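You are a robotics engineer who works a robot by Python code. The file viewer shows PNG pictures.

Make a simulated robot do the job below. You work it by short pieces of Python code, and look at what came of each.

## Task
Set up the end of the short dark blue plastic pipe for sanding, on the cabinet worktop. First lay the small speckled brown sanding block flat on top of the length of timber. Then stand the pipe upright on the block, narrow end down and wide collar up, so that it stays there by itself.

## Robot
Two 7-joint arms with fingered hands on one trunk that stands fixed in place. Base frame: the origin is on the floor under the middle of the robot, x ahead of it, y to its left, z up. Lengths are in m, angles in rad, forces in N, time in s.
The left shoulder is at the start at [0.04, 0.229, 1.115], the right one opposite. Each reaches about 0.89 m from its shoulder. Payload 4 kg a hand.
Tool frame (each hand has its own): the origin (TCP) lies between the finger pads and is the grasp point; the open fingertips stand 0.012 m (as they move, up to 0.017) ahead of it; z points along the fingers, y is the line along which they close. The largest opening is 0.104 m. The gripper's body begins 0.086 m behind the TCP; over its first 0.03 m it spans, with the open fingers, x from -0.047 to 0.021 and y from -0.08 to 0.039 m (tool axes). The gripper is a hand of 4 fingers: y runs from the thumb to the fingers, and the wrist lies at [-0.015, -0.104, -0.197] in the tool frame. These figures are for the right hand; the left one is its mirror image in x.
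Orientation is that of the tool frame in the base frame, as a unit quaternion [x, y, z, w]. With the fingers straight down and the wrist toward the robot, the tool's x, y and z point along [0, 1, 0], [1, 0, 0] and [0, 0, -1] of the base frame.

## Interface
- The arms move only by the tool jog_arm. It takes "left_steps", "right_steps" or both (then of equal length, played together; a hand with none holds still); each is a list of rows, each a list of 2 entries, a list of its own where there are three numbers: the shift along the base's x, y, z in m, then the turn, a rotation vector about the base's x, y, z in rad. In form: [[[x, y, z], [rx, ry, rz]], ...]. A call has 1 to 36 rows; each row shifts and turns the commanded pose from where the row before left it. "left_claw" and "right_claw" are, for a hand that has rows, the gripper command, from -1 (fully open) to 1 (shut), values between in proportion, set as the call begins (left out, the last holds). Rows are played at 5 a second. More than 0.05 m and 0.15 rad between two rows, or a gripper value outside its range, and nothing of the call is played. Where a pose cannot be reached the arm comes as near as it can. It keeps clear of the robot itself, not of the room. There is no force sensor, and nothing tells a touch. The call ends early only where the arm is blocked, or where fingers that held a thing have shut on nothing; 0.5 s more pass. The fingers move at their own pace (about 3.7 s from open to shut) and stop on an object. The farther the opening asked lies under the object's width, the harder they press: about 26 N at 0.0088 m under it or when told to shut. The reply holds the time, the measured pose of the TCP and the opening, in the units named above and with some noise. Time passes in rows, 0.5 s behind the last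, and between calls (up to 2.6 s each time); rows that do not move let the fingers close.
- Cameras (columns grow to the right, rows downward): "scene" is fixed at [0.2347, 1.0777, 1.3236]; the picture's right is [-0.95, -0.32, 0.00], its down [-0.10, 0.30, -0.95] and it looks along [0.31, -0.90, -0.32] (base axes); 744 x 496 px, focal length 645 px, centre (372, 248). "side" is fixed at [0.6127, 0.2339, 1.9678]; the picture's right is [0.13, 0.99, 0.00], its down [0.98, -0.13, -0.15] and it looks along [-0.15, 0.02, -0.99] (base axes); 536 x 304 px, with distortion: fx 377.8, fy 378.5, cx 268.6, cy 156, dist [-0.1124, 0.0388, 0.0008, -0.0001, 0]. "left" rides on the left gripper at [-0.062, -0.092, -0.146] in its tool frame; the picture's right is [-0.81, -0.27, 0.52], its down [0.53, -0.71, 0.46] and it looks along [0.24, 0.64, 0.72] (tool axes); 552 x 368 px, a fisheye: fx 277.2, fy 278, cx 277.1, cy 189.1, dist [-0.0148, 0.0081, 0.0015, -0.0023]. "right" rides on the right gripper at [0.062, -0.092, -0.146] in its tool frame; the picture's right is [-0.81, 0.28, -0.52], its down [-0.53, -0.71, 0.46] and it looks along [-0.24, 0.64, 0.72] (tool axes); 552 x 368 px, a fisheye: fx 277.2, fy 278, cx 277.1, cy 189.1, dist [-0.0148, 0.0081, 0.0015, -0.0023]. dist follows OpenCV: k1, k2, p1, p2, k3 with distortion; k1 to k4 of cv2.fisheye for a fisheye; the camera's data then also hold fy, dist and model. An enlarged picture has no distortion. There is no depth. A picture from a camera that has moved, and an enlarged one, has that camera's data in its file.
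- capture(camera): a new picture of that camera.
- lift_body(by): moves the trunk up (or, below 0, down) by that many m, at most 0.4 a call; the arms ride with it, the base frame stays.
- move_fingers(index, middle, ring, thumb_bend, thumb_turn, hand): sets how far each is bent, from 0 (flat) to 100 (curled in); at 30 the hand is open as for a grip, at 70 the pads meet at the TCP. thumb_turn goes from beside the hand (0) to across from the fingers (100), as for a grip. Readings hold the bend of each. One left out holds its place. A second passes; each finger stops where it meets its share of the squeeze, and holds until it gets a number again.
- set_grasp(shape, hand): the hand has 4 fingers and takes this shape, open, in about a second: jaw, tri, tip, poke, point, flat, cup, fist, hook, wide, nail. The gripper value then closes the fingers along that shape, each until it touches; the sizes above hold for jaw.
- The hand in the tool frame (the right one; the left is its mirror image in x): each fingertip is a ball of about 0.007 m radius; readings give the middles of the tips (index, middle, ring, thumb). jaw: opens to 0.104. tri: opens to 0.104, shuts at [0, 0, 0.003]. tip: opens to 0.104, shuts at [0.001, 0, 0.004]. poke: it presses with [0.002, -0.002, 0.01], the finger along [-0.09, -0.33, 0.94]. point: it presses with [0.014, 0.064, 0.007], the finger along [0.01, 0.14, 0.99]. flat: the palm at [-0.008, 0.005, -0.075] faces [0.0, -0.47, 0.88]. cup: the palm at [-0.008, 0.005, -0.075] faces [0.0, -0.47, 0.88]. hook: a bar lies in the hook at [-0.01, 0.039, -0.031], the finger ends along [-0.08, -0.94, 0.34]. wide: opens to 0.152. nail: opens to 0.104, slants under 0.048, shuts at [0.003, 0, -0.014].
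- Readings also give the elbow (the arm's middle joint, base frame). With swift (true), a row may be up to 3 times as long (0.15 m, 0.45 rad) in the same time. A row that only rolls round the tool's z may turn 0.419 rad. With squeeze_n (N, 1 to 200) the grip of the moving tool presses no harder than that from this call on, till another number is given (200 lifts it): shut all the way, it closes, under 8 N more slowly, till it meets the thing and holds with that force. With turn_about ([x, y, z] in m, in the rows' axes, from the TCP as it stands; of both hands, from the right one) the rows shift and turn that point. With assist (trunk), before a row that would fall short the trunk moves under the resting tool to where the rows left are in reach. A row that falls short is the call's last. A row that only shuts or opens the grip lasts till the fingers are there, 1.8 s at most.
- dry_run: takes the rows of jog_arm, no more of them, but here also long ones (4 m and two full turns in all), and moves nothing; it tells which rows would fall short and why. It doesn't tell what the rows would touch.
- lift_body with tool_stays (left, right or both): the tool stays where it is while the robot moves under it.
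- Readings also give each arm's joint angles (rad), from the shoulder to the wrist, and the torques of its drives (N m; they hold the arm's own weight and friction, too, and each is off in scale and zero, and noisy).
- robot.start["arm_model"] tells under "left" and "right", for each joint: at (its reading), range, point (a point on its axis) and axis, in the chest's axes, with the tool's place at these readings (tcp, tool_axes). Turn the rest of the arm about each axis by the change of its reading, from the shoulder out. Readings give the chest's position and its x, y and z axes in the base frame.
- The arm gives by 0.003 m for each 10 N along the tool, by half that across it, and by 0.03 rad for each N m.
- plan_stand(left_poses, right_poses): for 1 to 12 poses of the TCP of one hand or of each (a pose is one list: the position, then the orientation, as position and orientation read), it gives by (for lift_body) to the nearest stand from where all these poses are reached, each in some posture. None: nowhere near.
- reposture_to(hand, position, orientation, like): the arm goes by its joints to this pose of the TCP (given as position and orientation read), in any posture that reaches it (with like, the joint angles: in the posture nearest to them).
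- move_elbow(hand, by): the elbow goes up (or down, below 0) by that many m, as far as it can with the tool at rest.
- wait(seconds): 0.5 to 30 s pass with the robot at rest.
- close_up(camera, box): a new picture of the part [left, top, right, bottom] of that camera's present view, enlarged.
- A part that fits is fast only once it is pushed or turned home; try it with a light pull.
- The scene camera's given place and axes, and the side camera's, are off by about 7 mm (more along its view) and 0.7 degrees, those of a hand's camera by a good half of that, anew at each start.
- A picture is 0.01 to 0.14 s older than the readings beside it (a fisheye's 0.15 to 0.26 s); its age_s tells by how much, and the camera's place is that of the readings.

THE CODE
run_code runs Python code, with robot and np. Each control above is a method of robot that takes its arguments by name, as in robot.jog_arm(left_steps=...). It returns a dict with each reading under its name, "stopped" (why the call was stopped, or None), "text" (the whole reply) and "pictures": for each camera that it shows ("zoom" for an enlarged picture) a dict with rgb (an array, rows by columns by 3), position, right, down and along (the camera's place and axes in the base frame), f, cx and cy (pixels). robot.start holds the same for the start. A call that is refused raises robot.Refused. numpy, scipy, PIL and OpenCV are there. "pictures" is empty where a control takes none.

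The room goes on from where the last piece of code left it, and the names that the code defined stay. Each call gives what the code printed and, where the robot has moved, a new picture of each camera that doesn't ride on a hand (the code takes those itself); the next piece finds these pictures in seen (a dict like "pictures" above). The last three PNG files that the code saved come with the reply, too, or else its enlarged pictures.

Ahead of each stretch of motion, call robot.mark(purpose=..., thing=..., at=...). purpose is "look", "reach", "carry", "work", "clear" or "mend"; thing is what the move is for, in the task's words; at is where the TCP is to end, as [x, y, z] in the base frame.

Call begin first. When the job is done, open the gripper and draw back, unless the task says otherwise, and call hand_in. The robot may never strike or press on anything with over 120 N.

Request:
begin()

```text
The code runs in /workdir/runs/start0.
t: 0.0
left_position: [0.3799, 0.3427, 1.2298]
left_orientation: [0.706, 0.708, 0.0, -0.001]
left_gripper_width: 0.1034
left_shape: jaw
left_bend: [30.0, 30.0, 30.0, 30.0, 97.0]
left_fingertips: [[-0.0064, 0.058, 0.0029], [0.0117, 0.0592, 0.0041], [0.0282, 0.0599, -0.0001], [-0.0002, -0.0601, 0.0026]]
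left_joint angles: [0.199, 2.04, 0.583, 2.021, 1.977, -1.457, 0.665]
left_joint torques: [3.79, 11.51, 4.14, -3.17, -0.29, 0.89, 0.09]
left_elbow: [0.0326, 0.5286, 1.287]
right_position: [0.3838, -0.0256, 1.2646]
right_orientation: [0.707, 0.707, -0.001, 0.001]
right_gripper_width: 0.1038
right_shape: jaw
right_bend: [30.0, 30.0, 30.0, 30.0, 97.0]
right_fingertips: [[0.0061, 0.0577, 0.0029], [-0.011, 0.0587, 0.0032], [-0.0274, 0.0591, -0.0004], [0.0005, -0.0595, 0.0021]]
right_joint angles: [2.564, 0.429, -1.546, 1.813, -1.236, 1.656, -1.74]
right_joint torques: [10.1, -0.16, 4.19, -5.13, -0.6, -0.09, 0.01]
right_elbow: [0.2179, -0.3442, 1.3853]
trunk travel left (down, up): [-0.321, 0.186]
chest position: [0.0146, 0.0003, 1.1142]
chest axes: [[0.9999, 0.0003, -0.0133], [-0.0003, 1.0, 0.0], [0.0133, 0.0, 0.9999]]
at 0 s; pictures: scene, side
```

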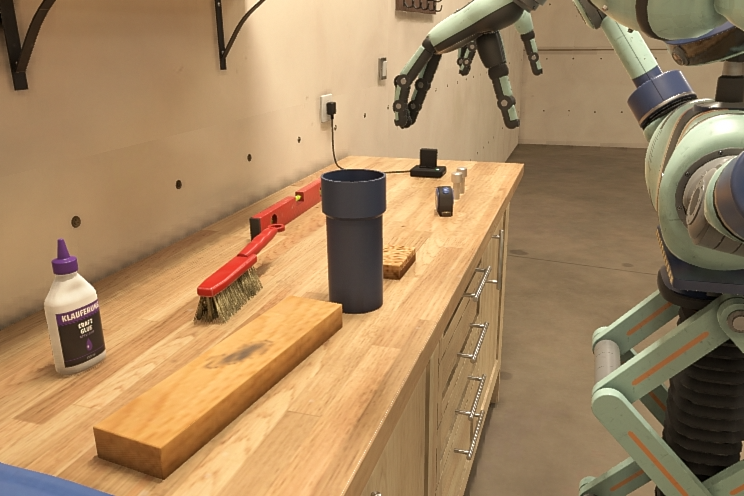

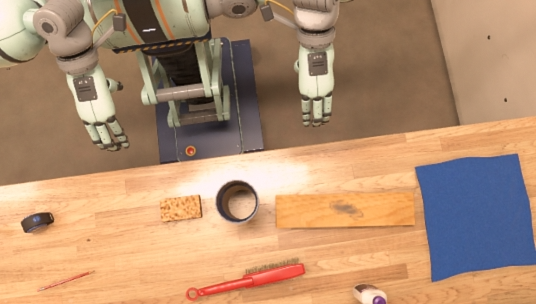

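```python
from PIL import Image
import cv2
print(robot.start.keys())
print(robot.start['arm_model'])
for k,p in robot.start['pictures'].items(): print(k,{a:b for a,b in p.items() if a!='rgb'})
Z={}
def cu(name,cam,box):
    r=robot.close_up(camera=cam,box=box)
    p=r['pictures']['zoom']; Z[name]=p
    Image.fromarray(p['rgb']).save(name+'.png')
    print(name,p['rgb'].shape,{a:b for a,b in p.items() if a!='rgb'})
cu('s1','scene',[290,150,440,330])
cu('t1','side',[145,165,275,245])
cu('t2','side',[260,160,430,260])
```

```text
dict_keys(['stopped', 'text', 't', 'left_position', 'left_orientation', 'left_gripper_width', 'left_shape', 'left_bend', 'left_fingertips', 'left_joint angles', 'left_joint torques', 'left_elbow', 'right_position', 'right_orientation', 'right_gripper_width', 'right_shape', 'right_bend', 'right_fingertips', 'right_joint angles', 'right_joint torques', 'right_elbow', 'trunk travel left (down, up)', 'chest position', 'chest axes', 'pictures', 'arm_model'])
{'left': {'at': [0.19844, 2.03994, 0.58311, 2.02092, 1.97746, -1.45735, 0.66462], 'range': [[-1.15192, 2.96706], [-0.40143, 2.56563], [-2.56563, 2.56563], [0.03491, 2.51327], [-2.86234, 2.86234], [-2.00713, 2.00713], [-3.00197, 3.00197]], 'point': [[0.0252, 0.1579, 0.0007], [0.0252, 0.2289, 0.0007], [0.0154, 0.3211, 0.0464], [0.0142, 0.5286, 0.1729], [0.09, 0.4879, 0.2339], [0.2365, 0.3566, 0.3193], [0.2708, 0.3567, 0.2762]], 'axis': [[0.0, -1.0, 0.0], [0.9777, 0.0, 0.2102], [0.095, -0.892, -0.442], [0.6948, 0.3774, -0.6123], [-0.6832, 0.6123, -0.3979], [-0.4811, -0.7874, -0.3854], [-0.6231, -0.002, 0.7821]], 'slides': [False, False, False, False, False, False, False], 'tcp': [0.3463, 0.342, 0.1249], 'tool_axes': [[-0.0016, 1.0, 0.0014], [0.9996, 0.0015, 0.027], [0.027, 0.0014, -0.9996]]}, 'right':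 {'at': [2.56337, 0.42883, -1.54566, 1.81305, -1.23604, 1.65597, -1.73992], 'range': [[-1.15192, 2.96706], [-0.40143, 2.56563], [-2.56563, 2.56563], [0.03491, 2.51327], [-2.86234, 2.86234], [-2.00713, 2.00713], [-3.00197, 3.00197]], 'point': [[0.0252, -0.158, 0.0007], [0.0252, -0.2289, 0.0007], [0.0755, -0.2719, 0.0801], [0.1991, -0.3445, 0.2764], [0.2229, -0.251, 0.3189], [0.2397, -0.0402, 0.3553], [0.274, -0.0403, 0.3123]], 'axis': [[0.0, -1.0, 0.0], [0.8446, 0.0, -0.5354], [0.4869, -0.4158, 0.7682], [-0.85, -0.0229, 0.5263], [0.0785, 0.9824, 0.1696], [-0.7713, 0.1677, -0.614], [0.6227, -0.0012, -0.7825]], 'slides': [False, False, False, False, False, False, False], 'tcp': [0.3493, -0.0255, 0.1609], 'tool_axes': [[0.0002, 1.0, -0.0014], [0.9997, -0.0002, 0.0264], [0.0264, -0.0014, -0.9997]]}}
scene {'position': array([0.2347, 1.0777, 1.3236]), 'right': array([-0.9465, -0.3226,  0.    ]), 'down': array([-0.103 ,  0.3024, -0.9476]), 'along': array([ 0.3057, -0.897 , -0.3194]), 'f': 644.8, 'cx': 372.0, 'cy': 248.0, 'age_s': 0.124}
right {'position': array([0.2906, 0.037 , 1.4121]), 'right': array([ 0.2749, -0.8093,  0.519 ]), 'down': array([-0.7119, -0.5342, -0.4558]), 'along': array([ 0.6462, -0.2442, -0.7231]), 'f': 277.2, 'cx': 277.1, 'cy': 189.1, 'fy': 278.0, 'dist': array([-0.0148,  0.0081,  0.0015, -0.0023]), 'model': 'fisheye', 'age_s': 0.192}
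left {'position': array([0.2875, 0.2797, 1.376 ]), 'right': array([-0.2735, -0.8106, -0.5179]), 'down': array([-0.7136,  0.532 , -0.4559]), 'along': array([ 0.645 ,  0.2449, -0.7239]), 'f': 277.2, 'cx': 277.1, 'cy': 189.1, 'fy': 278.0, 'dist': array([-0.0148,  0.0081,  0.0015, -0.0023]), 'model': 'fisheye', 'age_s': 0.202}
side {'position': array([0.6127, 0.2339, 1.9678]), 'right': array([0.1344, 0.9909, 0.    ]), 'down': array([ 0.979 , -0.1328, -0.1549]), 'along': array([-0.1535,  0.0208, -0.9879]), 'f': 377.8, 'cx': 268.6, 'cy': 156.0, 'fy': 378.5, 'dist': array([-1.124e-01,  3.880e-02,  8.000e-04, -1.000e-04,  0.000e+00]), 'model': 'radial', 'age_s': 0.106}
s1 (496, 744, 3) {'position': array([0.2347, 1.0777, 1.3236]), 'right': array([-0.9465, -0.3226,  0.    ]), 'down': array([-0.103 ,  0.3024, -0.9476]), 'along': array([ 0.3057, -0.897 , -0.3194]), 'f': 1776.7, 'cx': 391.3, 'cy': 270.0, 'age_s': 0.124}
t1 (306, 536, 3) {'position': array([0.6127, 0.2339, 1.9678]), 'right': array([0.1344, 0.9909, 0.    ]), 'down': array([ 0.979 , -0.1328, -0.1549]), 'along': array([-0.1535,  0.0208, -0.9879]), 'f': 1422.5, 'cx': 492.6, 'cy': -34.0, 'age_s': 0.106}
t2 (306, 536, 3) {'position': array([0.6127, 0.2339, 1.9678]), 'right': array([0.1344, 0.9909, 0.    ]), 'down': array([ 0.979 , -0.1328, -0.1549]), 'along': array([-0.1535,  0.0208, -0.9879]), 'f': 1127.1, 'cx': 33.3, 'cy': -12.1, 'age_s': 0.106}
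at 0 s; pictures: s1.png, t1.png, t2.png
```

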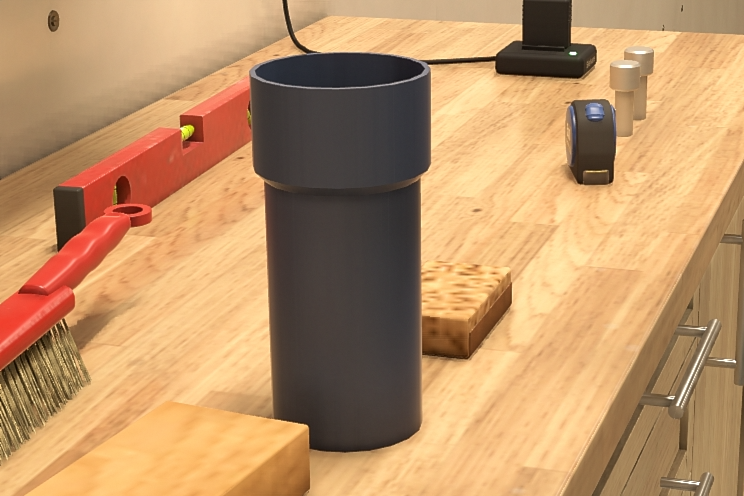

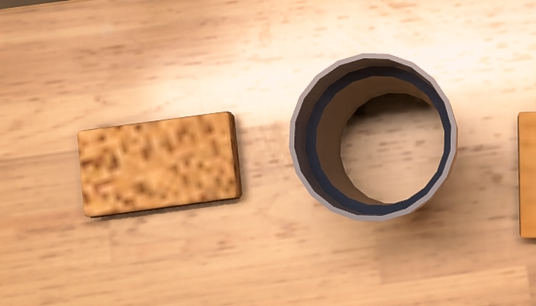

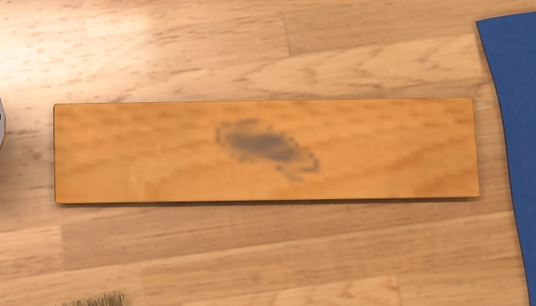

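```python
for c in ['left','right']:
    p=robot.capture(camera=c)['pictures'][c]; Z[c+'0']=p
    Image.fromarray(p['rgb']).resize((1104,736),Image.LANCZOS).save(c+'0.png')
cu('s2','scene',[70,270,380,490])
```

```text
s2 (496, 744, 3) {'position': array([0.2347, 1.0777, 1.3236]), 'right': array([-0.9465, -0.3226,  0.    ]), 'down': array([-0.103 ,  0.3024, -0.9476]), 'along': array([ 0.3057, -0.897 , -0.3194]), 'f': 1453.7, 'cx': 703.4, 'cy': -49.6, 'age_s': 0.124}
at 0 s; pictures: left0.png, right0.png, s2.png
```

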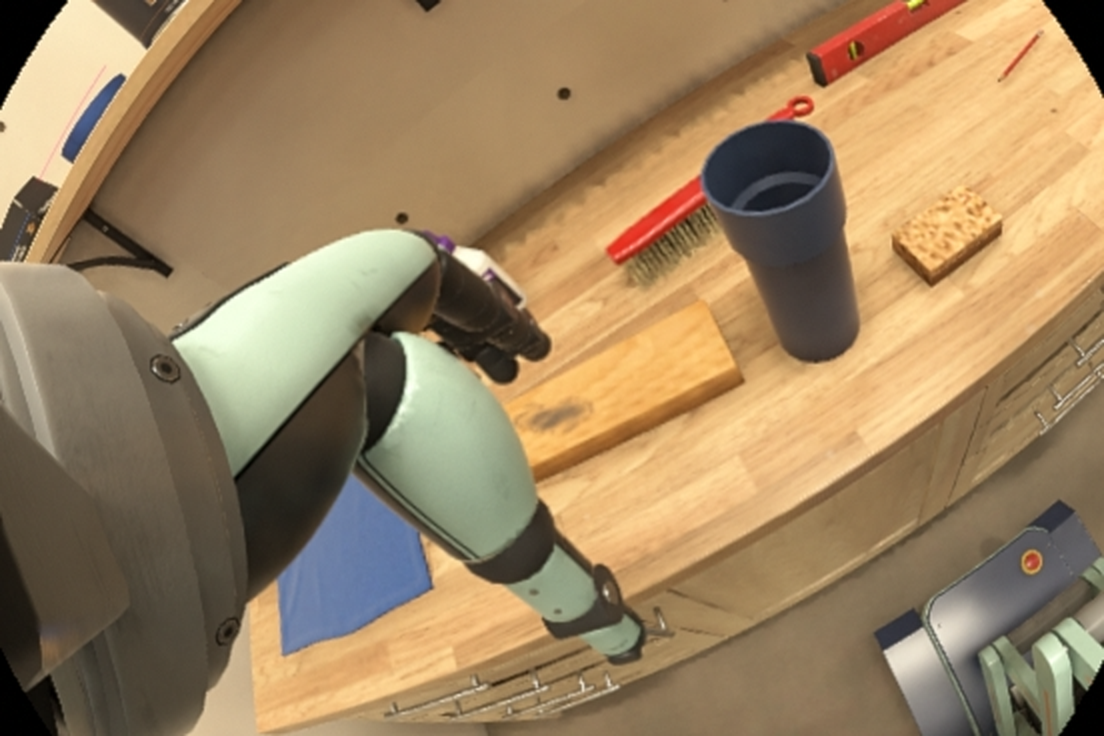

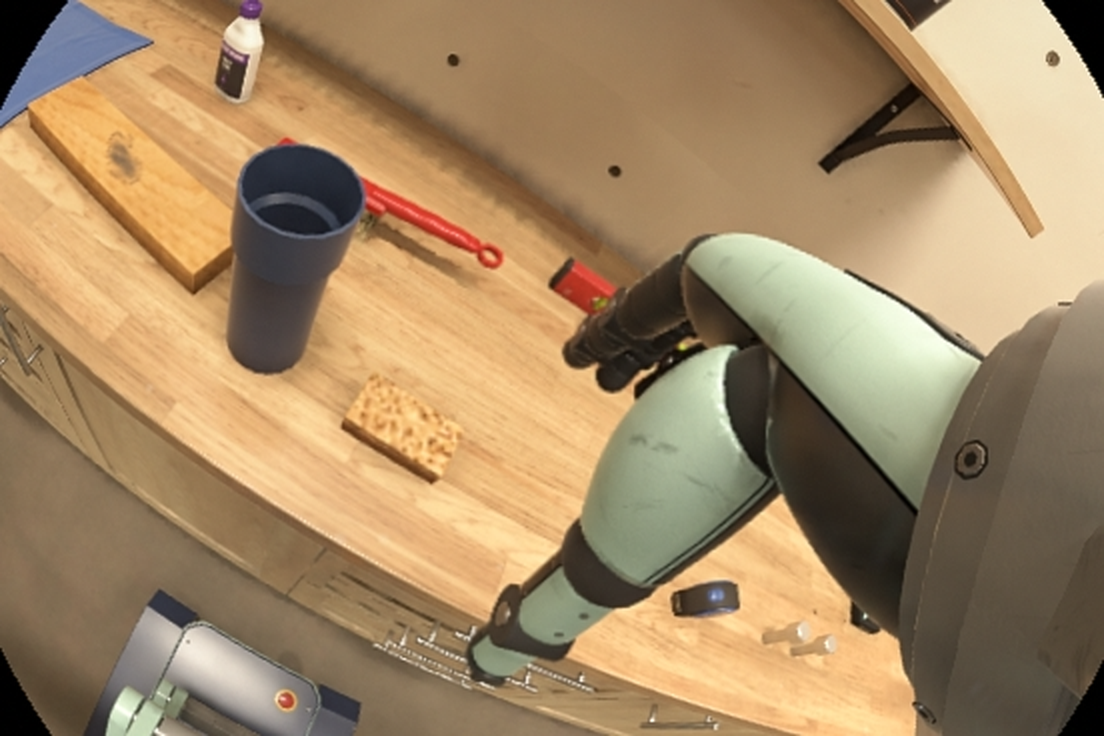

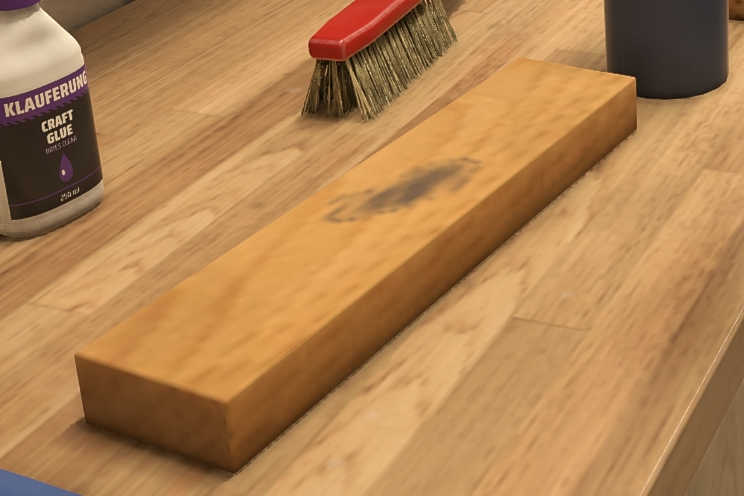

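```python
cu('lb','left',[425,80,515,150])
cu('rb','right',[155,178,250,248])
cu('sb','scene',[360,230,435,290])
```

```text
lb (552, 552, 3) {'position': array([0.2875, 0.2797, 1.376 ]), 'right': array([-0.2735, -0.8106, -0.5179]), 'down': array([-0.7136,  0.532 , -0.4559]), 'along': array([ 0.645 ,  0.2449, -0.7239]), 'f': 817.3, 'cx': -488.8, 'cy': 578.1, 'age_s': 0.202}
rb (552, 552, 3) {'position': array([0.2906, 0.037 , 1.4121]), 'right': array([ 0.2749, -0.8093,  0.519 ]), 'down': array([-0.7119, -0.5342, -0.4558]), 'along': array([ 0.6462, -0.2442, -0.7231]), 'f': 1442.0, 'cx': 693.6, 'cy': 139.9, 'age_s': 0.192}
sb (496, 744, 3) {'position': array([0.2347, 1.0777, 1.3236]), 'right': array([-0.9465, -0.3226,  0.    ]), 'down': array([-0.103 ,  0.3024, -0.9476]), 'along': array([ 0.3057, -0.897 , -0.3194]), 'f': 5330.2, 'cx': 161.2, 'cy': 148.8, 'age_s': 0.124}
at 0 s; pictures: lb.png, rb.png, sb.png
```

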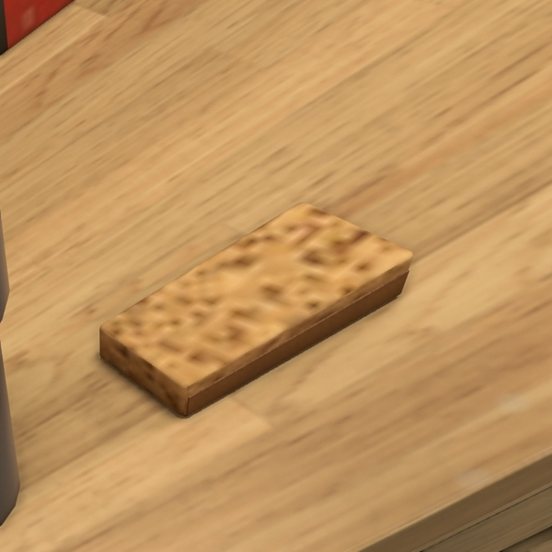

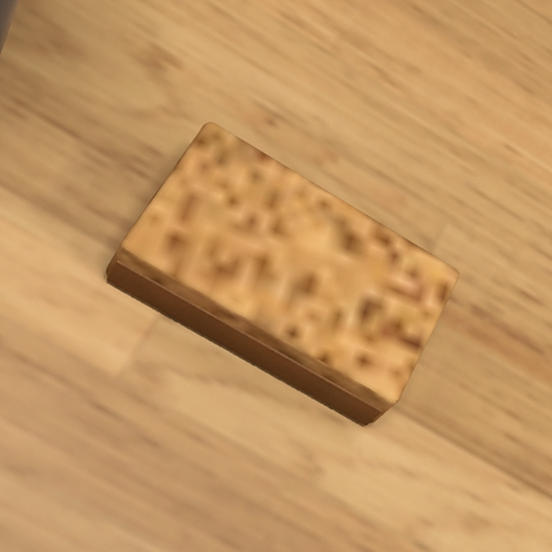

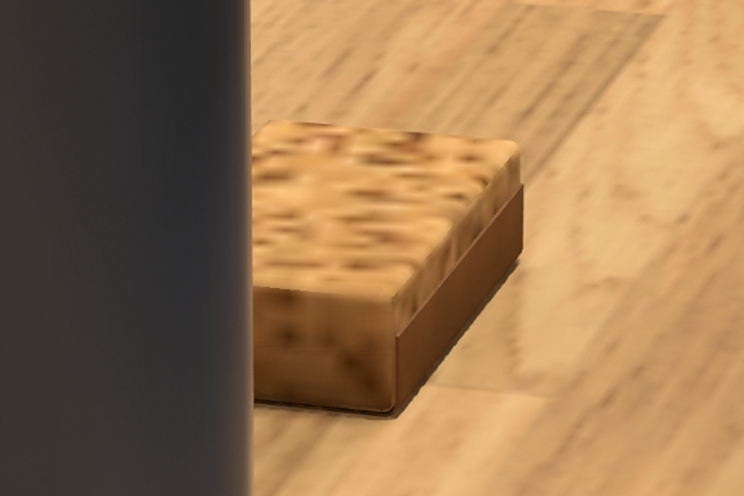

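```python
cu('lp','left',[290,50,470,210])
cu('rp','right',[70,60,220,195])
cu('rt','right',[0,25,150,155])
```

```text
lp (552, 552, 3) {'position': array([0.2875, 0.2797, 1.376 ]), 'right': array([-0.2735, -0.8106, -0.5179]), 'down': array([-0.7136,  0.532 , -0.4559]), 'along': array([ 0.645 ,  0.2449, -0.7239]), 'f': 612.3, 'cx': -28.7, 'cy': 456.7, 'age_s': 0.202}
rp (552, 552, 3) {'position': array([0.2906, 0.037 , 1.4121]), 'right': array([ 0.2749, -0.8093,  0.519 ]), 'down': array([-0.7119, -0.5342, -0.4558]), 'along': array([ 0.6462, -0.2442, -0.7231]), 'f': 665.0, 'cx': 691.0, 'cy': 481.8, 'age_s': 0.192}
rt (552, 552, 3) {'position': array([0.2906, 0.037 , 1.4121]), 'right': array([ 0.2749, -0.8093,  0.519 ]), 'down': array([-0.7119, -0.5342, -0.4558]), 'along': array([ 0.6462, -0.2442, -0.7231]), 'f': 274.4, 'cx': 588.3, 'cy': 588.3, 'age_s': 0.192}
at 0 s; pictures: lp.png, rp.png, rt.png
```

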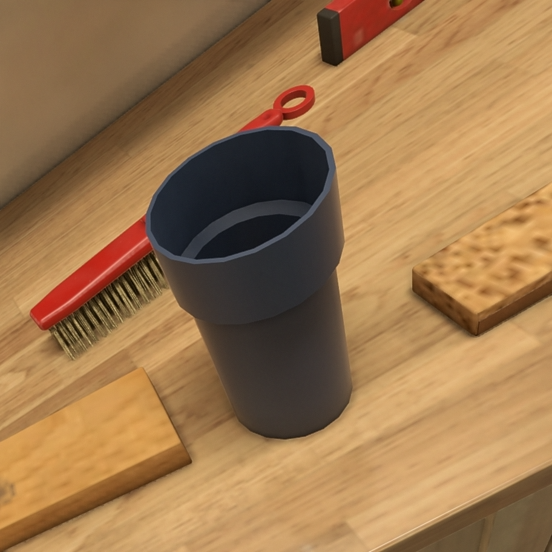

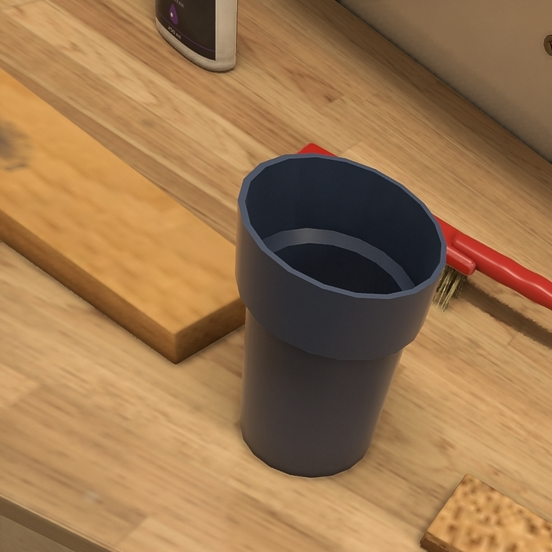

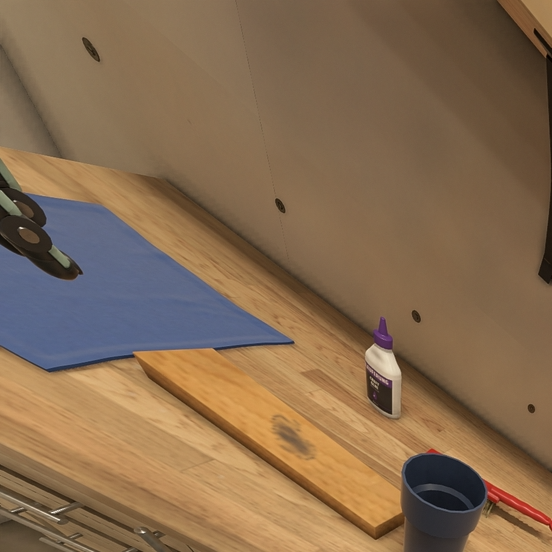

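```python
from scipy.optimize import least_squares
from scipy.spatial.transform import Rotation as Rot
np.set_printoptions(precision=4,suppress=True,linewidth=150)
camof={'s1':'scene','s2':'scene','sb':'scene','t1':'side','t2':'side','lb':'left','lp':'left','rb':'right','rp':'right','rt':'right'}
CAMS=['scene','side','left','right']
def axes(p):
    R=np.array([p['right'],p['down'],p['along']]).T
    u,s,v=np.linalg.svd(R); return u@v
def proj(p,X,d=np.zeros(6)):
    R=axes(p); c=np.array(p['position'])+R@d[:3]; R=R@Rot.from_rotvec(d[3:]).as_matrix()
    q=(np.atleast_2d(X)-c)@R
    if p.get('model')=='fisheye':
        r=np.hypot(q[:,0],q[:,1]); th=np.arctan2(r,q[:,2]); k=p['dist']
        td=th*(1+k[0]*th**2+k[1]*th**4+k[2]*th**6+k[3]*th**8)
        return np.c_[p['cx']+p['f']*td*q[:,0]/r,p['cy']+p['fy']*td*q[:,1]/r]
    x=q[:,0]/q[:,2];y=q[:,1]/q[:,2]
    if p.get('model')=='radial':
        k=p['dist'];r2=x*x+y*y;s=1+k[0]*r2+k[1]*r2**2+k[4]*r2**3
        x,y=x*s+2*k[2]*x*y+k[3]*(r2+2*x*x),y*s+k[2]*(r2+2*y*y)+2*k[3]*x*y
    return np.c_[p['cx']+p['f']*x,p['cy']+p.get('fy',p['f'])*y]
def boxpt(b,sx,sy,z):  # b: cx,cy,yaw,w,l
    c,s=np.cos(b[2]),np.sin(b[2]); a=sx*b[3]/2; l=sy*b[4]/2
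    return np.array([b[0]+c*a-s*l,b[1]+s*a+c*l,z])
obs=[('b',-1,1,1,{'t1':(229,111),'lb':(187,388),'rb':(121,247),'sb':(394,295)}),
('b',-1,-1,1,{'t1':(77,131),'lb':(414,254),'rb':(397,404),'sb':(520,141)}),
('b',1,-1,1,{'t1':(84,217),'lb':(304,200),'rb':(461,272),'sb':(267,120)}),
('b',1,1,1,{'t1':(237,198),'lb':(99,327),'rb':(208,120)}),
('b',-1,1,0,{'lb':(186,418),'rb':(106,280),'sb':(396,416)}),
('b',-1,-1,0,{'lb':(403,293),'rb':(367,426),'sb':(523,254)}),
('t',-1,-1,1,{'t2':(54,104),'s2':(636,77),'rp':(175,333),'s1':(308,425),'t1':(519,112)}),
('t',1,-1,1,{'t2':(56,203),'s2':(524,58),'lp':(143,368),'s1':(172,402),'t1':(521,237)}),
('t',-1,1,1,{'t2':(473,98),'s2':(228,402),'rt':(134,352)}),
('t',1,1,1,{'t2':(479,197),'s2':(75,355),'rt':(213,349)}),
('t',-1,-1,0,{'s2':(636,128),'rp':(177,363),'lp':(191,462)}),
('t',-1,1,0,{'s2':(234,473)}),('t',1,1,0,{'s2':(85,422)})]
# pipe rim points (outer top rim), collar bottom, base
circ=[('top','t1',[(290,135),(372,54),(458,135),(375,221),(314,77),(432,77),(316,196),(433,196)]),
('top','s1',[(250,72),(431,70),(340,52),(340,90)]),
('top','lp',[(146,222),(284,126),(335,165),(205,264),(290,236),(200,152)]),
('top','rp',[(238,204),(305,153),(446,260),(370,299),(290,272),(400,188)]),
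('base','s1',[(350,451),(400,443),(320,450)]),
('base','lp',[(280,438),(325,427),(250,429)]),
('base','rp',[(310,476),(270,465),(350,467)]),
('col','s1',[(340,190),(290,186),(400,184)]),
('col','lp',[(235,324),(290,311)]),
('col','rp',[(350,360),(300,346)])]
TH=np.linspace(0,2*np.pi,721)
def cdist(p,c,r,z,pts,d,R=np.eye(3)):
    uv=proj(p,np.array([c[0],c[1],z])+np.c_[r*np.cos(TH),r*np.sin(TH),0*TH]@R.T,d)
    out=[]
    for q in pts:
        i=np.argmin(((uv[:-1]-q)**2).sum(1)); t=uv[i+1]-uv[i]; t/=np.linalg.norm(t); e=np.array(q)-uv[i]
        out.append(t[0]*e[1]-t[1]*e[0])
    return out
def unpack(x):
    return dict(z0=x[0],b=x[1:6],hb=x[6],t=x[7:12],ht=x[12],pc=x[13:15],r=x[15],R=x[16],H=x[17],Hc=x[18],D={c:x[19+6*i:25+6*i] for i,c in enumerate(CAMS)})
def res0(x):
    m=unpack(x);r=[]
    for o,sx,sy,top,v in obs:
        X=boxpt(m[o],sx,sy,m['z0']+top*m['h'+o])
        for n,uv in v.items(): r+=list((proj(Z[n],X,m['D'][camof[n]])[0]-uv)/(3 if n=='sb' else 1.3))
    for k,n,pts in circ:
        rr,zz={'top':(m['R'],m['H']),'base':(m['r'],0),'col':(m['R'],m['Hc'])}[k]
        r+=list(np.array(cdist(Z[n],m['pc'],rr,m['z0']+zz,pts,m['D'][camof[n]]))/1.5)
    for c in CAMS:
        s=1 if c in('scene','side') else .6
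        r+=list(m['D'][c]/(s*np.array([.004,.004,.007,.007,.007,.007])))
    return np.array(r)
x0=np.r_[0.9,.56,0,0,.06,.11,.03,.62,.42,0,.09,.37,.04,.57,.15,.04,.045,.2,.15,np.zeros(24)]
S=least_squares(res0,x0,loss='soft_l1',x_scale=0.01); M=unpack(S.x)
for k,v in M.items(): print(k,v)
print(np.round(S.fun,1)); print(np.sqrt(np.diag(np.linalg.inv(S.jac.T@S.jac)))[:19])
```

```text
z0 0.9119874050607674
b [ 0.5604 -0.0012  0.0045  0.0611  0.1086]
hb 0.02685494847175266
t [ 0.624   0.4442 -0.117   0.0867  0.3784]
ht 0.035864789629388875
pc [0.5703 0.1694]
r 0.043336052953989804
R 0.04947274629449609
H 0.20830721175029346
Hc 0.15438293319530946
D {'scene': array([-0.0037, -0.0008,  0.0073,  0.006 ,  0.0055,  0.0136]), 'side': array([-0.0004, -0.0003, -0.0015,  0.0031,  0.001 , -0.0043]), 'left': array([-0.0011,  0.0018, -0.0027, -0.0032, -0.0033,  0.0006]), 'right': array([ 0.0005,  0.0007,  0.0034,  0.0011,  0.0014, -0.0028])}
[-1.3  0.1  0.6 -0.2  0.   0.1  0.4  0.7  0.1  0.4  2.5 -0.4 -0.4 -0.4  0.9  0.4  0.6 -0.  -1.1  0.4 -0.1 -0.2  0.3 -0.2 -0.5 -1.4  0.4 -0.5  0.9
  0.2 -1.6  0.7 -2.2 -1.8 -0.4 -0.1 -0.6  0.   1.9  0.7 -0.4 -0.5  0.2  0.4 -0.2  0.9 -0.1  0.5  0.5  0.9  0.1  0.9 -0.1 -0.7 -1.9 -0.2 -0.3 -1.
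 -2.3 -0.6  0.1 -0.5 -0.2  0.6 -2.6  0.3  0.  -0.1  0.8 -0.6  0.3 -0.4  0.1 -0.4  0.9  0.4 -0.1  1.1  1.2  0.1  0.  -0.1  1.5  0.1  0.3 -0.5  0.5
 -0.   1.1 -0.4 -1.1  0.2  0.3  0.2  0.5 -0.1 -0.1  0.4 -0.8 -0.3  0.7 -0.5  0.4  0.6  0.5  0.2 -0.1 -2.   0.1  1.   0.4 -0.6  0.  -0.9  0.  -0.1
  0.4  0.3 -0.   0.6 -0.8  0.4 -0.2 -1.8 -0.9 -0.2  1.   0.9  0.8  1.9 -0.1 -0.1 -0.2  0.4  0.1 -0.6 -0.5  0.8 -0.6 -0.8 -0.8  0.1  0.2  0.3  0.8
  0.3  0.3 -0.7]
[0.0044 0.0034 0.0026 0.0042 0.0006 0.0009 0.0005 0.0037 0.0029 0.0036 0.0009 0.0027 0.0006 0.0031 0.002  0.0008 0.0004 0.0018 0.0015]
at 0 s; pictures: none, as the robot has not moved
```

```python
cu('h1','scene',[380,0,600,140])
cu('h2','side',[230,0,400,140])
cu('h3','side',[0,0,200,160])
r=robot.dry_run(left_steps=[[[0.03,-0.12,-0.17],[0,0,0]],[[0.03,-0.2,-0.06],[0,0,0]],[[0.12,-0.03,-0.02],[0,0,0]],[[0,0,-0.05],[0,0,0]]])
print(r['text'])
r=robot.dry_run(left_steps=[[[0.18,-0.345,-0.05],[0,0,0]],[[0,0,-0.25],[0,0,0]]])
print(r['text'])
```

```text
h1 (496, 744, 3) {'position': array([0.2347, 1.0777, 1.3236]), 'right': array([-0.9465, -0.3226,  0.    ]), 'down': array([-0.103 ,  0.3024, -0.9476]), 'along': array([ 0.3057, -0.897 , -0.3194]), 'f': 2180.5, 'cx': -27.1, 'cy': 838.7, 'age_s': 0.124}
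h2 (306, 536, 3) {'position': array([0.6127, 0.2339, 1.9678]), 'right': array([0.1344, 0.9909, 0.    ]), 'down': array([ 0.979 , -0.1328, -0.1549]), 'along': array([-0.1535,  0.0208, -0.9879]), 'f': 798.3, 'cx': 166.0, 'cy': 340.0, 'age_s': 0.106}
h3 (306, 536, 3) {'position': array([0.6127, 0.2339, 1.9678]), 'right': array([0.1344, 0.9909, 0.    ]), 'down': array([ 0.979 , -0.1328, -0.1549]), 'along': array([-0.1535,  0.0208, -0.9879]), 'f': 678.1, 'cx': 526.8, 'cy': 299.0, 'age_s': 0.106}
left hand would fall short: row 2, 3, 4 (row 2: joint 1, 2 at its end (1 is at the shoulder); short by 0.042 m and 0.0 rad; another posture of the arm reaches the last pose; with assist the robot looks for a place from which the rows are in reach)
left fingertips at the last pose, as now bent (base frame): [[0.615, -0.014, 0.927], [0.616, 0.003, 0.926], [0.617, 0.02, 0.93], [0.498, -0.008, 0.928]]
left hand would fall short: row 1, 2 (row 1: joint 2 at its end (1 is at the shoulder); short by 0.118 m and 0.0 rad; another posture of the arm reaches the last pose; with assist the robot looks for a place from which the rows are in reach)
left fingertips at the last pose, as now bent (base frame): [[0.615, -0.009, 0.927], [0.616, 0.008, 0.926], [0.617, 0.025, 0.93], [0.498, -0.003, 0.928]]
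at 0 s; pictures: scene, side, h1.png, h2.png, h3.png
```

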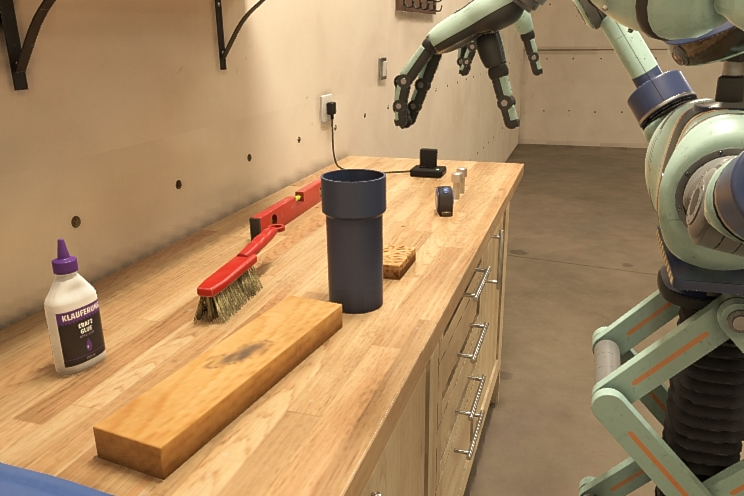

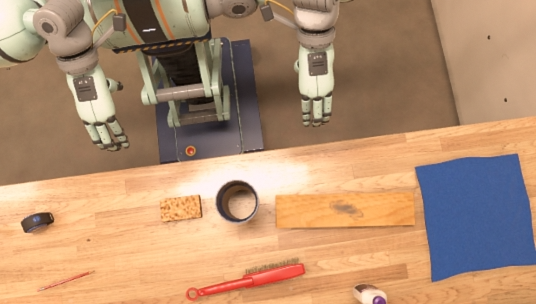

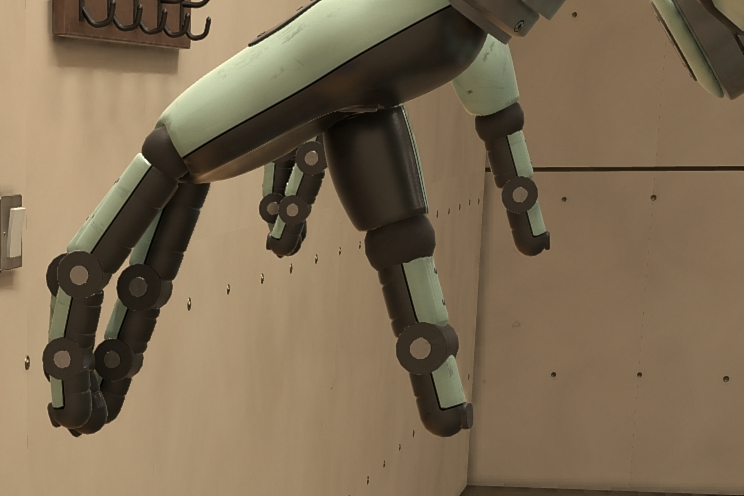

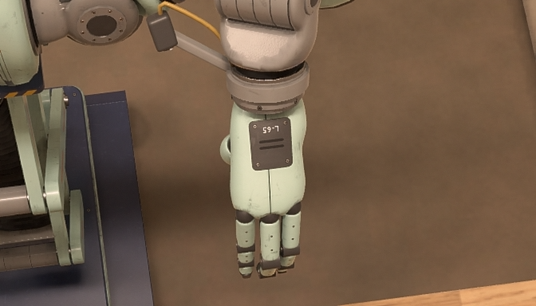

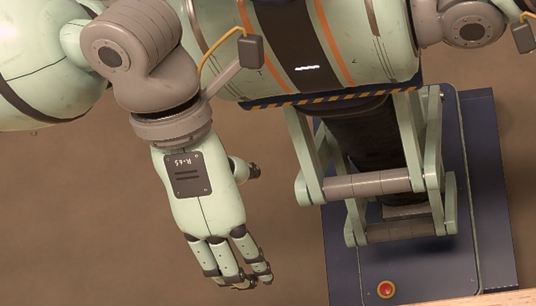

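```python
st=robot.start
def tips(r,h):
    return np.array(r[h+'_position'])+Rot.from_quat(r[h+'_orientation']).apply(np.array(r[h+'_fingertips']))
for h in ['left','right']:
    print(h,tips(st,h)); print(proj(Z['h1'],tips(st,h),M['D']['scene']))
print(proj(Z['h2'],tips(st,'left'),M['D']['side']));print(proj(Z['h3'],tips(st,'right'),M['D']['side']))
AM=st['arm_model']; CP=np.array(st['chest position']); CA=np.array(st['chest axes']).T
def fk(h,q,dz=0):
    m=AM[h]; R=np.eye(3); t=np.zeros(3); pts=[]
    for i in range(7):
        p=np.array(m['point'][i]); a=np.array(m['axis'][i]); a/=np.linalg.norm(a)
        pts.append(R@p+t)
        Ri=Rot.from_rotvec(a*(q[i]-m['at'][i])).as_matrix()
        t=t+R@(p-Ri@p); R=R@Ri
    c=CP+[0,0,dz]
    return c+CA@(R@np.array(m['tcp'])+t), CA@R@np.array(m['tool_axes']).T, c+np.array(pts)@CA.T
for h in ['left','right']: print(fk(h,st[h+'_joint angles']))
r=robot.capture(camera='scene'); print(r['text'])
```

```text
left [[0.4379 0.3365 1.2268]
 [0.4391 0.3546 1.2256]
 [0.4397 0.3711 1.2299]
 [0.3198 0.3423 1.2273]]
[[101.4808 407.5964]
 [ 84.2037 417.6323]
 [ 68.9762 411.024 ]
 [447.2891 418.7599]]
right [[ 0.4415 -0.0195  1.2617]
 [ 0.4425 -0.0366  1.2614]
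 [ 0.4429 -0.053   1.2651]
 [ 0.3243 -0.0251  1.2625]]
[[285.1439 244.9361]
 [289.5026 243.51  ]
 [294.9413 234.1521]
 [533.1928 244.0494]]
[[247.7509 269.9757]
 [266.5086 269.0396]
 [284.2954 266.4269]
 [236.0544 152.542 ]]
[[268.4329 277.178 ]
 [252.4753 280.1999]
 [235.5881 281.9151]
 [255.3719 172.7047]]
(array([0.3625, 0.3424, 1.2347]), array([[-0.0022,  0.9998,  0.0147],
       [ 1.    ,  0.0022,  0.0014],
       [ 0.0014,  0.0147, -0.9998]]), array([[0.0398, 0.1582, 1.1146],
       [0.0397, 0.2292, 1.1146],
       [0.0305, 0.3214, 1.1604],
       [0.0308, 0.5289, 1.2869],
       [0.1074, 0.4882, 1.3469],
       [0.2551, 0.3569, 1.4304],
       [0.2888, 0.3571, 1.3869]]))
(array([ 0.366 , -0.0252,  1.2706]), array([[ 0.0002,  0.9999,  0.0135],
       [ 1.    , -0.0002, -0.0014],
       [-0.0015,  0.0135, -0.9999]]), array([[ 0.0399, -0.1577,  1.1146],
       [ 0.0399, -0.2286,  1.1146],
       [ 0.0912, -0.2716,  1.1933],
       [ 0.2173, -0.3442,  1.388 ],
       [ 0.2416, -0.2507,  1.4302],
       [ 0.2589, -0.0399,  1.4664],
       [ 0.2927, -0.04  ,  1.423 ]]))
taken
at 0 s; pictures: none, as the robot has not moved
```

```python
Rd=np.array([[0,1,0],[1,0,0],[0,0,-1.]]).T
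def RZ(a): return Rot.from_rotvec([0,0,a]).as_matrix()
def RX(a): return Rot.from_rotvec([a,0,0]).as_matrix()
def RY(a): return Rot.from_rotvec([0,a,0]).as_matrix()
OFF=np.array([0.0174,0,-0.005])
def ik(h,P,R,q0,dz=0,w=0.003):
    rg=np.array(AM[h]['range'])
    def f(q):
        p,Rq,_=fk(h,q,dz)
        return np.r_[p+OFF-P,0.3*Rot.from_matrix(Rq@R.T).as_rotvec(),w*(q-q0)]
    s=least_squares(f,np.clip(q0,rg[:,0]+1e-3,rg[:,1]-1e-3),bounds=(rg[:,0],rg[:,1]),max_nfev=40)
    return s.x,np.linalg.norm(s.fun[:6]),np.min(np.r_[s.x-rg[:,0],rg[:,1]-s.x])
rng=np.random.default_rng(0)
def sols(h,P,R,n=14,dz=0):
    rg=np.array(AM[h]['range']);o=[]
    for i in range(n):
        q,e,mg=ik(h,np.array(P),R,rng.uniform(rg[:,0],rg[:,1])*0.7,dz)
        if e<0.002:o.append((q,mg))
    for q,mg in sorted(o,key=lambda a:a[0][1]): print(np.round(q,2),'mg %.2f'%mg,'elbow',np.round(fk(h,q,dz)[2][3],2))
import time;t=time.time()
print('L block');sols('left',[.56,0,.927],Rd)
print('L timber');sols('left',[.624,.444,.963],RZ(-.117)@Rd)
print('R block');sols('right',[.56,0,.927],Rd)
print(time.time()-t)
```

```text
L block
[ 0.65 -0.4  -0.32  1.82 -0.41 -1.93  0.19] mg 0.00 elbow [0.25 0.09 0.88]
[ 0.88  0.02 -0.69  1.82  0.18 -1.99  0.75] mg 0.01 elbow [0.32 0.22 0.91]
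[ 2.2   0.15 -2.28  1.82  1.34 -0.89  1.76] mg 0.29 elbow [0.33 0.26 1.3 ]
[ 1.04  0.17 -0.9   1.82  0.44 -1.92  1.  ] mg 0.09 elbow [0.35 0.26 0.96]
[ 1.95  0.3  -1.97  1.82  1.18 -1.19  1.65] mg 0.59 elbow [0.36 0.31 1.23]
[ 1.92  0.31 -1.94  1.82 -1.98  1.22 -1.5 ] mg 0.63 elbow [0.36 0.31 1.22]
[ 1.91  0.32 -1.92  1.82 -1.99  1.23 -1.51] mg 0.64 elbow [0.36 0.31 1.22]
[ 1.5   0.36 -1.45  1.82 -2.25  1.59 -1.73] mg 0.41 elbow [0.37 0.32 1.09]
[ 1.57  0.37 -1.53  1.82  0.94 -1.54  1.45] mg 0.47 elbow [0.37 0.33 1.12]
L timber
[ 1.77 -0.23  1.7   1.49  2.01  1.4   1.7 ] mg 0.18 elbow [0.38 0.18 1.18]
[ 2.12 -0.09  2.19  1.49  1.64  1.01  1.59] mg 0.31 elbow [0.34 0.22 1.28]
[ 2.18 -0.04  2.28  1.49  1.56  0.93  1.59] mg 0.29 elbow [0.33 0.24 1.29]
[ 0.92  0.33  0.35  1.49 -2.86  1.89  2.69] mg 0.00 elbow [0.31 0.35 0.94]
[ 0.91  0.37  0.31  1.49  0.33 -1.88 -0.41] mg 0.13 elbow [0.31 0.36 0.94]
[ 0.87  0.53  0.14  1.49  0.56 -1.8  -0.24] mg 0.20 elbow [0.28 0.41 0.95]
[ 0.86  0.6   0.06  1.49  0.65 -1.76 -0.18] mg 0.25 elbow [0.27 0.42 0.95]
[ 0.86  0.64  0.01  1.49 -2.44  1.73  3.  ] mg 0.00 elbow [0.27 0.44 0.96]
[ 0.98  0.98 -0.5   1.49  1.09 -1.43  0.1 ] mg 0.57 elbow [0.22 0.51 1.02]
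[ 1.07  1.05 -0.67  1.49  1.18 -1.35  0.14] mg 0.66 elbow [0.22 0.52 1.04]
R block
[ 0.65 -0.39 -0.33  1.83 -0.39 -1.94  0.21] mg 0.02 elbow [ 0.25 -0.09  0.88]
[ 0.69 -0.3  -0.4   1.83 -0.28 -1.97  0.31] mg 0.04 elbow [ 0.27 -0.12  0.88]
[ 0.7  -0.28 -0.41  1.83 -0.26 -1.98  0.33] mg 0.03 elbow [ 0.27 -0.12  0.88]
[ 0.77 -0.14 -0.53  1.83 -0.07 -2.    0.52] mg 0.00 elbow [ 0.29 -0.16  0.89]
[ 0.87 -0.   -0.67  1.83  0.15 -2.    0.72] mg 0.01 elbow [ 0.32 -0.21  0.91]
[ 0.95  0.09 -0.78  1.83  0.3  -1.97  0.86] mg 0.04 elbow [ 0.33 -0.24  0.93]
[ 2.09  0.24 -2.14  1.83 -1.88  1.04 -1.43] mg 0.43 elbow [ 0.34 -0.28  1.27]
[ 1.26  0.3  -1.16  1.83  0.69 -1.78  1.23] mg 0.23 elbow [ 0.36 -0.3   1.02]
[ 1.4   0.35 -1.33  1.83  0.82 -1.67  1.34] mg 0.34 elbow [ 0.37 -0.32  1.07]
[ 1.56  0.37 -1.51  1.83  0.93 -1.54  1.45] mg 0.46 elbow [ 0.37 -0.32  1.11]
1.518631935119629
at 0 s; pictures: none, as the robot has not moved
```

```python
L0=np.array(st['left_position']);R0=np.array(st['right_position'])
def wp2rows(p0,w):
    o=[];p=np.array(p0)
    for a in w: o.append([list(map(float,np.array(a)-p)),[0,0,0]]);p=np.array(a)
    return o
cands={'fwd':[[.50,.30,1.19],[.54,.17,1.17],[.555,.03,1.15],[.56,0,1.05],[.56,0,.927]],
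'fwd2':[[.47,.27,1.2],[.52,.15,1.17],[.55,.03,1.15],[.56,0,1.05],[.56,0,.927]],
'low':[[.41,.30,1.08],[.41,.17,1.03],[.44,.04,1.01],[.55,0,.99],[.56,0,.927]],
'low2':[[.41,.27,1.13],[.41,.17,1.06],[.44,.04,1.02],[.55,0,.99],[.56,0,.927]],
'fwd3':[[.56,.32,1.18],[.58,.17,1.17],[.56,.03,1.15],[.56,0,1.05],[.56,0,.927]]}
rr=[[[0,-.08,0],[0,0,0]],[[0,-.08,0],[0,0,0]],[[0,-.05,0],[0,0,0]],[[0,0,0],[0,0,0]],[[0,0,0],[0,0,0]]]
for k,w in cands.items():
    r=robot.dry_run(left_steps=wp2rows(L0,w),right_steps=rr); print(k,r['text'][:400],'\n')
print(r.keys())
```

```text
fwd left hand would fall short: row 3, 4, 5 (row 3: joint 2 at its end (1 is at the shoulder); short by 0.077 m and 0.0 rad; another posture of the arm reaches the last pose; with assist the robot looks for a place from which the rows are in reach)
left fingertips at the last pose, as now bent (base frame): [[0.615, -0.006, 0.924], [0.616, 0.011, 0.923], [0.617, 0.028, 0.927], [0.498, 0.0, 0.925]]
rig 

fwd2 left hand would fall short: row 3, 4, 5 (row 3: joint 2 at its end (1 is at the shoulder); short by 0.072 m and 0.0 rad; another posture of the arm reaches the last pose; with assist the robot looks for a place from which the rows are in reach)
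left fingertips at the last pose, as now bent (base frame): [[0.615, -0.006, 0.924], [0.616, 0.011, 0.923], [0.617, 0.028, 0.927], [0.498, 0.0, 0.925]]
rig 

low left hand would fall short: row 3, 4, 5 (row 3: joint 1, 2 at its end (1 is at the shoulder); short by 0.024 m and 0.0 rad; another posture of the arm reaches the last pose; with assist the robot looks for a place from which the rows are in reach)
left fingertips at the last pose, as now bent (base frame): [[0.615, -0.006, 0.924], [0.616, 0.011, 0.923], [0.617, 0.028, 0.927], [0.498, 0.0, 0.925]]
 

low2 left hand would fall short: row 3, 4, 5 (row 3: joint 1, 2 at its end (1 is at the shoulder); short by 0.021 m and 0.0 rad; another posture of the arm reaches the last pose; with assist the robot looks for a place from which the rows are in reach)
left fingertips at the last pose, as now bent (base frame): [[0.615, -0.006, 0.924], [0.616, 0.011, 0.923], [0.617, 0.028, 0.927], [0.498, 0.0, 0.925]]
 

fwd3 left hand would fall short: row 3, 4, 5 (row 3: joint 2 at its end (1 is at the shoulder); short by 0.094 m and 0.0 rad; another posture of the arm reaches the last pose; with assist the robot looks for a place from which the rows are in reach)
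left fingertips at the last pose, as now bent (base frame): [[0.615, -0.006, 0.924], [0.616, 0.011, 0.923], [0.617, 0.028, 0.927], [0.498, 0.0, 0.925]]
rig 

dict_keys(['stopped', 'text', 'left hand would fall short', 'left fingertips at the last pose, as now bent (base frame)', 'right fingertips at the last pose, as now bent (base frame)', 'pictures'])
at 0 s; pictures: scene, side
```

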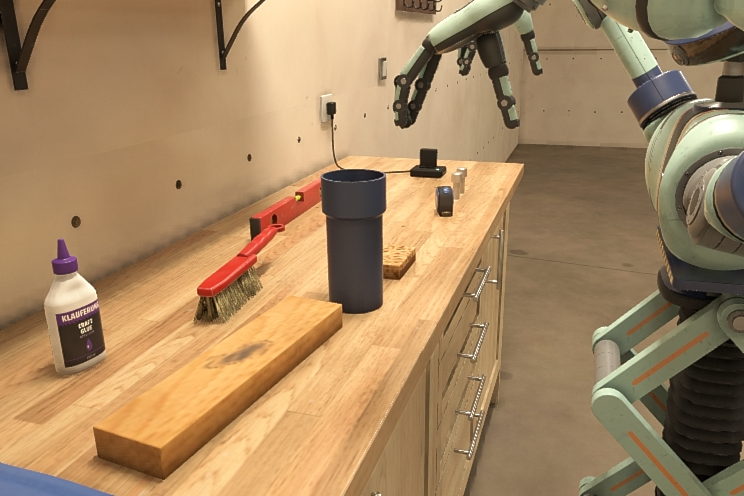

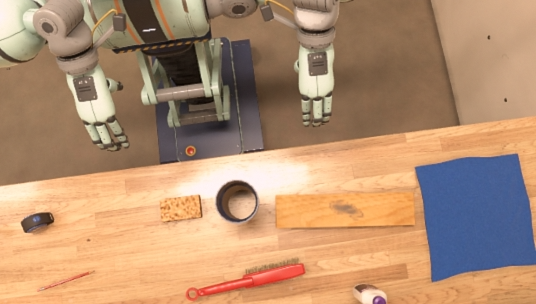

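```python
q0=np.array(st['left_joint angles'])
for P in ([.53,0.0,1.19],[.54,0.0,1.05],[.45,0.12,1.19]):
    q1,e,mg=ik('left',np.array(P),Rd,np.array([1.7,0.45,-1.3,1.85,1.1,-1.55,1.45]))
    print(P,np.round(q1,2),e,mg)
    for s in np.linspace(0,1,9):
        p,R,pts=fk('left',q0+s*(q1-q0)); print('  ',np.round(p+OFF,3),'z',np.round(R[:,2],2),'elb',np.round(pts[3],2),'wr',np.round(pts[5],2))
def ray(p,uv,d=np.zeros(6)):
    R=axes(p); c=np.array(p['position'])+R@d[:3]; R=R@Rot.from_rotvec(d[3:]).as_matrix()
    K=np.array([[p['f'],0,p['cx']],[0,p.get('fy',p['f']),p['cy']],[0,0,1]]);u=np.array(uv,float).reshape(1,1,2)
    if p.get('model')=='fisheye': n=cv2.fisheye.undistortPoints(u,K,np.array(p['dist']))[0,0]
    elif p.get('model')=='radial': n=cv2.undistortPoints(u,K,np.array(p['dist']))[0,0]
    else: n=np.array([(uv[0]-p['cx'])/p['f'],(uv[1]-p['cy'])/p['f']])
    v=R@np.r_[n,1]; return c,v/np.linalg.norm(v)
def onz(p,uv,z,d=np.zeros(6)):
    c,v=ray(p,uv,d); return c+v*(z-c[2])/v[2]
sc=st['pictures']['scene'];sd=st['pictures']['side']
print('wall',onz(sc,(0,327),.912,M['D']['scene']),onz(sc,(350,156),.912,M['D']['scene']))
print('edge',onz(sd,(0,186),.912,M['D']['side']),onz(sd,(260,151),.912,M['D']['side']),onz(sd,(535,117),.912,M['D']['side']))
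```

```text
[0.53, 0.0, 1.19] [ 1.97  0.27 -1.24  1.58  1.32 -1.83  1.23] 3.2114719034997414e-05 0.17586630621609456
   [0.38  0.342 1.23 ] z [ 0.01  0.   -1.  ] elb [0.03 0.53 1.29] wr [0.26 0.36 1.43]
   [0.388 0.401 1.21 ] z [ 0.06 -0.23 -0.97] elb [0.03 0.56 1.21] wr [0.25 0.44 1.4 ]
   [0.413 0.422 1.175] z [ 0.06 -0.43 -0.9 ] elb [0.06 0.57 1.14] wr [0.28 0.5  1.36]
   [0.453 0.4   1.143] z [ 0.01 -0.56 -0.83] elb [0.11 0.57 1.09] wr [0.33 0.5  1.32]
   [0.497 0.341 1.129] z [-0.07 -0.62 -0.78] elb [0.18 0.54 1.07] wr [0.39 0.46 1.3 ]
   [0.531 0.255 1.133] z [-0.16 -0.58 -0.8 ] elb [0.26 0.5  1.08] wr [0.44 0.38 1.31]
   [0.546 0.161 1.15 ] z [-0.2  -0.45 -0.87] elb [0.31 0.44 1.12] wr [0.47 0.27 1.34]
   [0.543 0.072 1.17 ] z [-0.15 -0.25 -0.96] elb [0.35 0.37 1.19] wr [0.45 0.14 1.38]
   [0.53 0.   1.19] z [ 0. -0. -1.] elb [0.35 0.29 1.25] wr [0.41 0.02 1.39]
[0.54, 0.0, 1.05] [ 1.75  0.35 -1.37  1.81  1.15 -1.69  1.39] 9.151050110648498e-06 0.31337137077600863
   [0.38  0.342 1.23 ] z [ 0.01  0.   -1.  ] elb [0.03 0.53 1.29] wr [0.26 0.36 1.43]
   [0.393 0.398 1.194] z [ 0.03 -0.21 -0.98] elb [0.03 0.56 1.22] wr [0.26 0.44 1.39]
   [0.419 0.415 1.144] z [ 0.02 -0.38 -0.92] elb [0.05 0.57 1.15] wr [0.29 0.48 1.33]
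   [0.457 0.389 1.097] z [-0.02 -0.5  -0.86] elb [0.1  0.57 1.09] wr [0.34 0.48 1.28]
   [0.497 0.327 1.065] z [-0.1  -0.55 -0.83] elb [0.17 0.55 1.06] wr [0.4  0.43 1.25]
   [0.528 0.242 1.049] z [-0.17 -0.52 -0.84] elb [0.24 0.51 1.06] wr [0.44 0.35 1.24]
   [0.544 0.15  1.046] z [-0.2  -0.4  -0.89] elb [0.3  0.45 1.08] wr [0.46 0.24 1.25]
   [0.545 0.066 1.047] z [-0.15 -0.22 -0.96] elb [0.35 0.39 1.12] wr [0.45 0.12 1.26]
   [0.54 0.   1.05] z [ 0. -0. -1.] elb [0.37 0.32 1.18] wr [0.42 0.02 1.25]
[0.45, 0.12, 1.19] [ 1.97  0.64 -1.13  1.99  1.51 -1.92  1.3 ] 2.11469948772134e-05 0.0889973152684731
   [0.38  0.342 1.23 ] z [ 0.01  0.   -1.  ] elb [0.03 0.53 1.29] wr [0.26 0.36 1.43]
   [0.374 0.387 1.21 ] z [ 0.03 -0.17 -0.98] elb [0.02 0.56 1.23] wr [0.24 0.42 1.41]
   [0.381 0.401 1.182] z [ 0.03 -0.32 -0.95] elb [0.04 0.57 1.17] wr [0.25 0.46 1.37]
   [0.4   0.387 1.158] z [-0.   -0.43 -0.9 ] elb [0.08 0.57 1.12] wr [0.28 0.47 1.34]
   [0.424 0.348 1.145] z [-0.05 -0.48 -0.88] elb [0.13 0.56 1.1 ] wr [0.31 0.44 1.33]
   [0.445 0.292 1.147] z [-0.11 -0.46 -0.88] elb [0.19 0.54 1.1 ] wr [0.34 0.39 1.33]
   [0.456 0.23  1.158] z [-0.13 -0.36 -0.92] elb [0.25 0.51 1.13] wr [0.36 0.31 1.35]
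   [0.456 0.17  1.174] z [-0.1  -0.2  -0.97] elb [0.29 0.46 1.18] wr [0.35 0.23 1.38]
   [0.45 0.12 1.19] z [ 0. -0. -1.] elb [0.3  0.41 1.24] wr [0.33 0.14 1.39]
wall [1.0518 0.4113 0.912 ] [ 1.0381 -1.0777  0.912 ]
edge [ 0.4302 -0.5383  0.912 ] [0.4277 0.2349 0.912 ] [0.4311 1.0773 0.912 ]
at 0 s; pictures: none, as the robot has not moved
```

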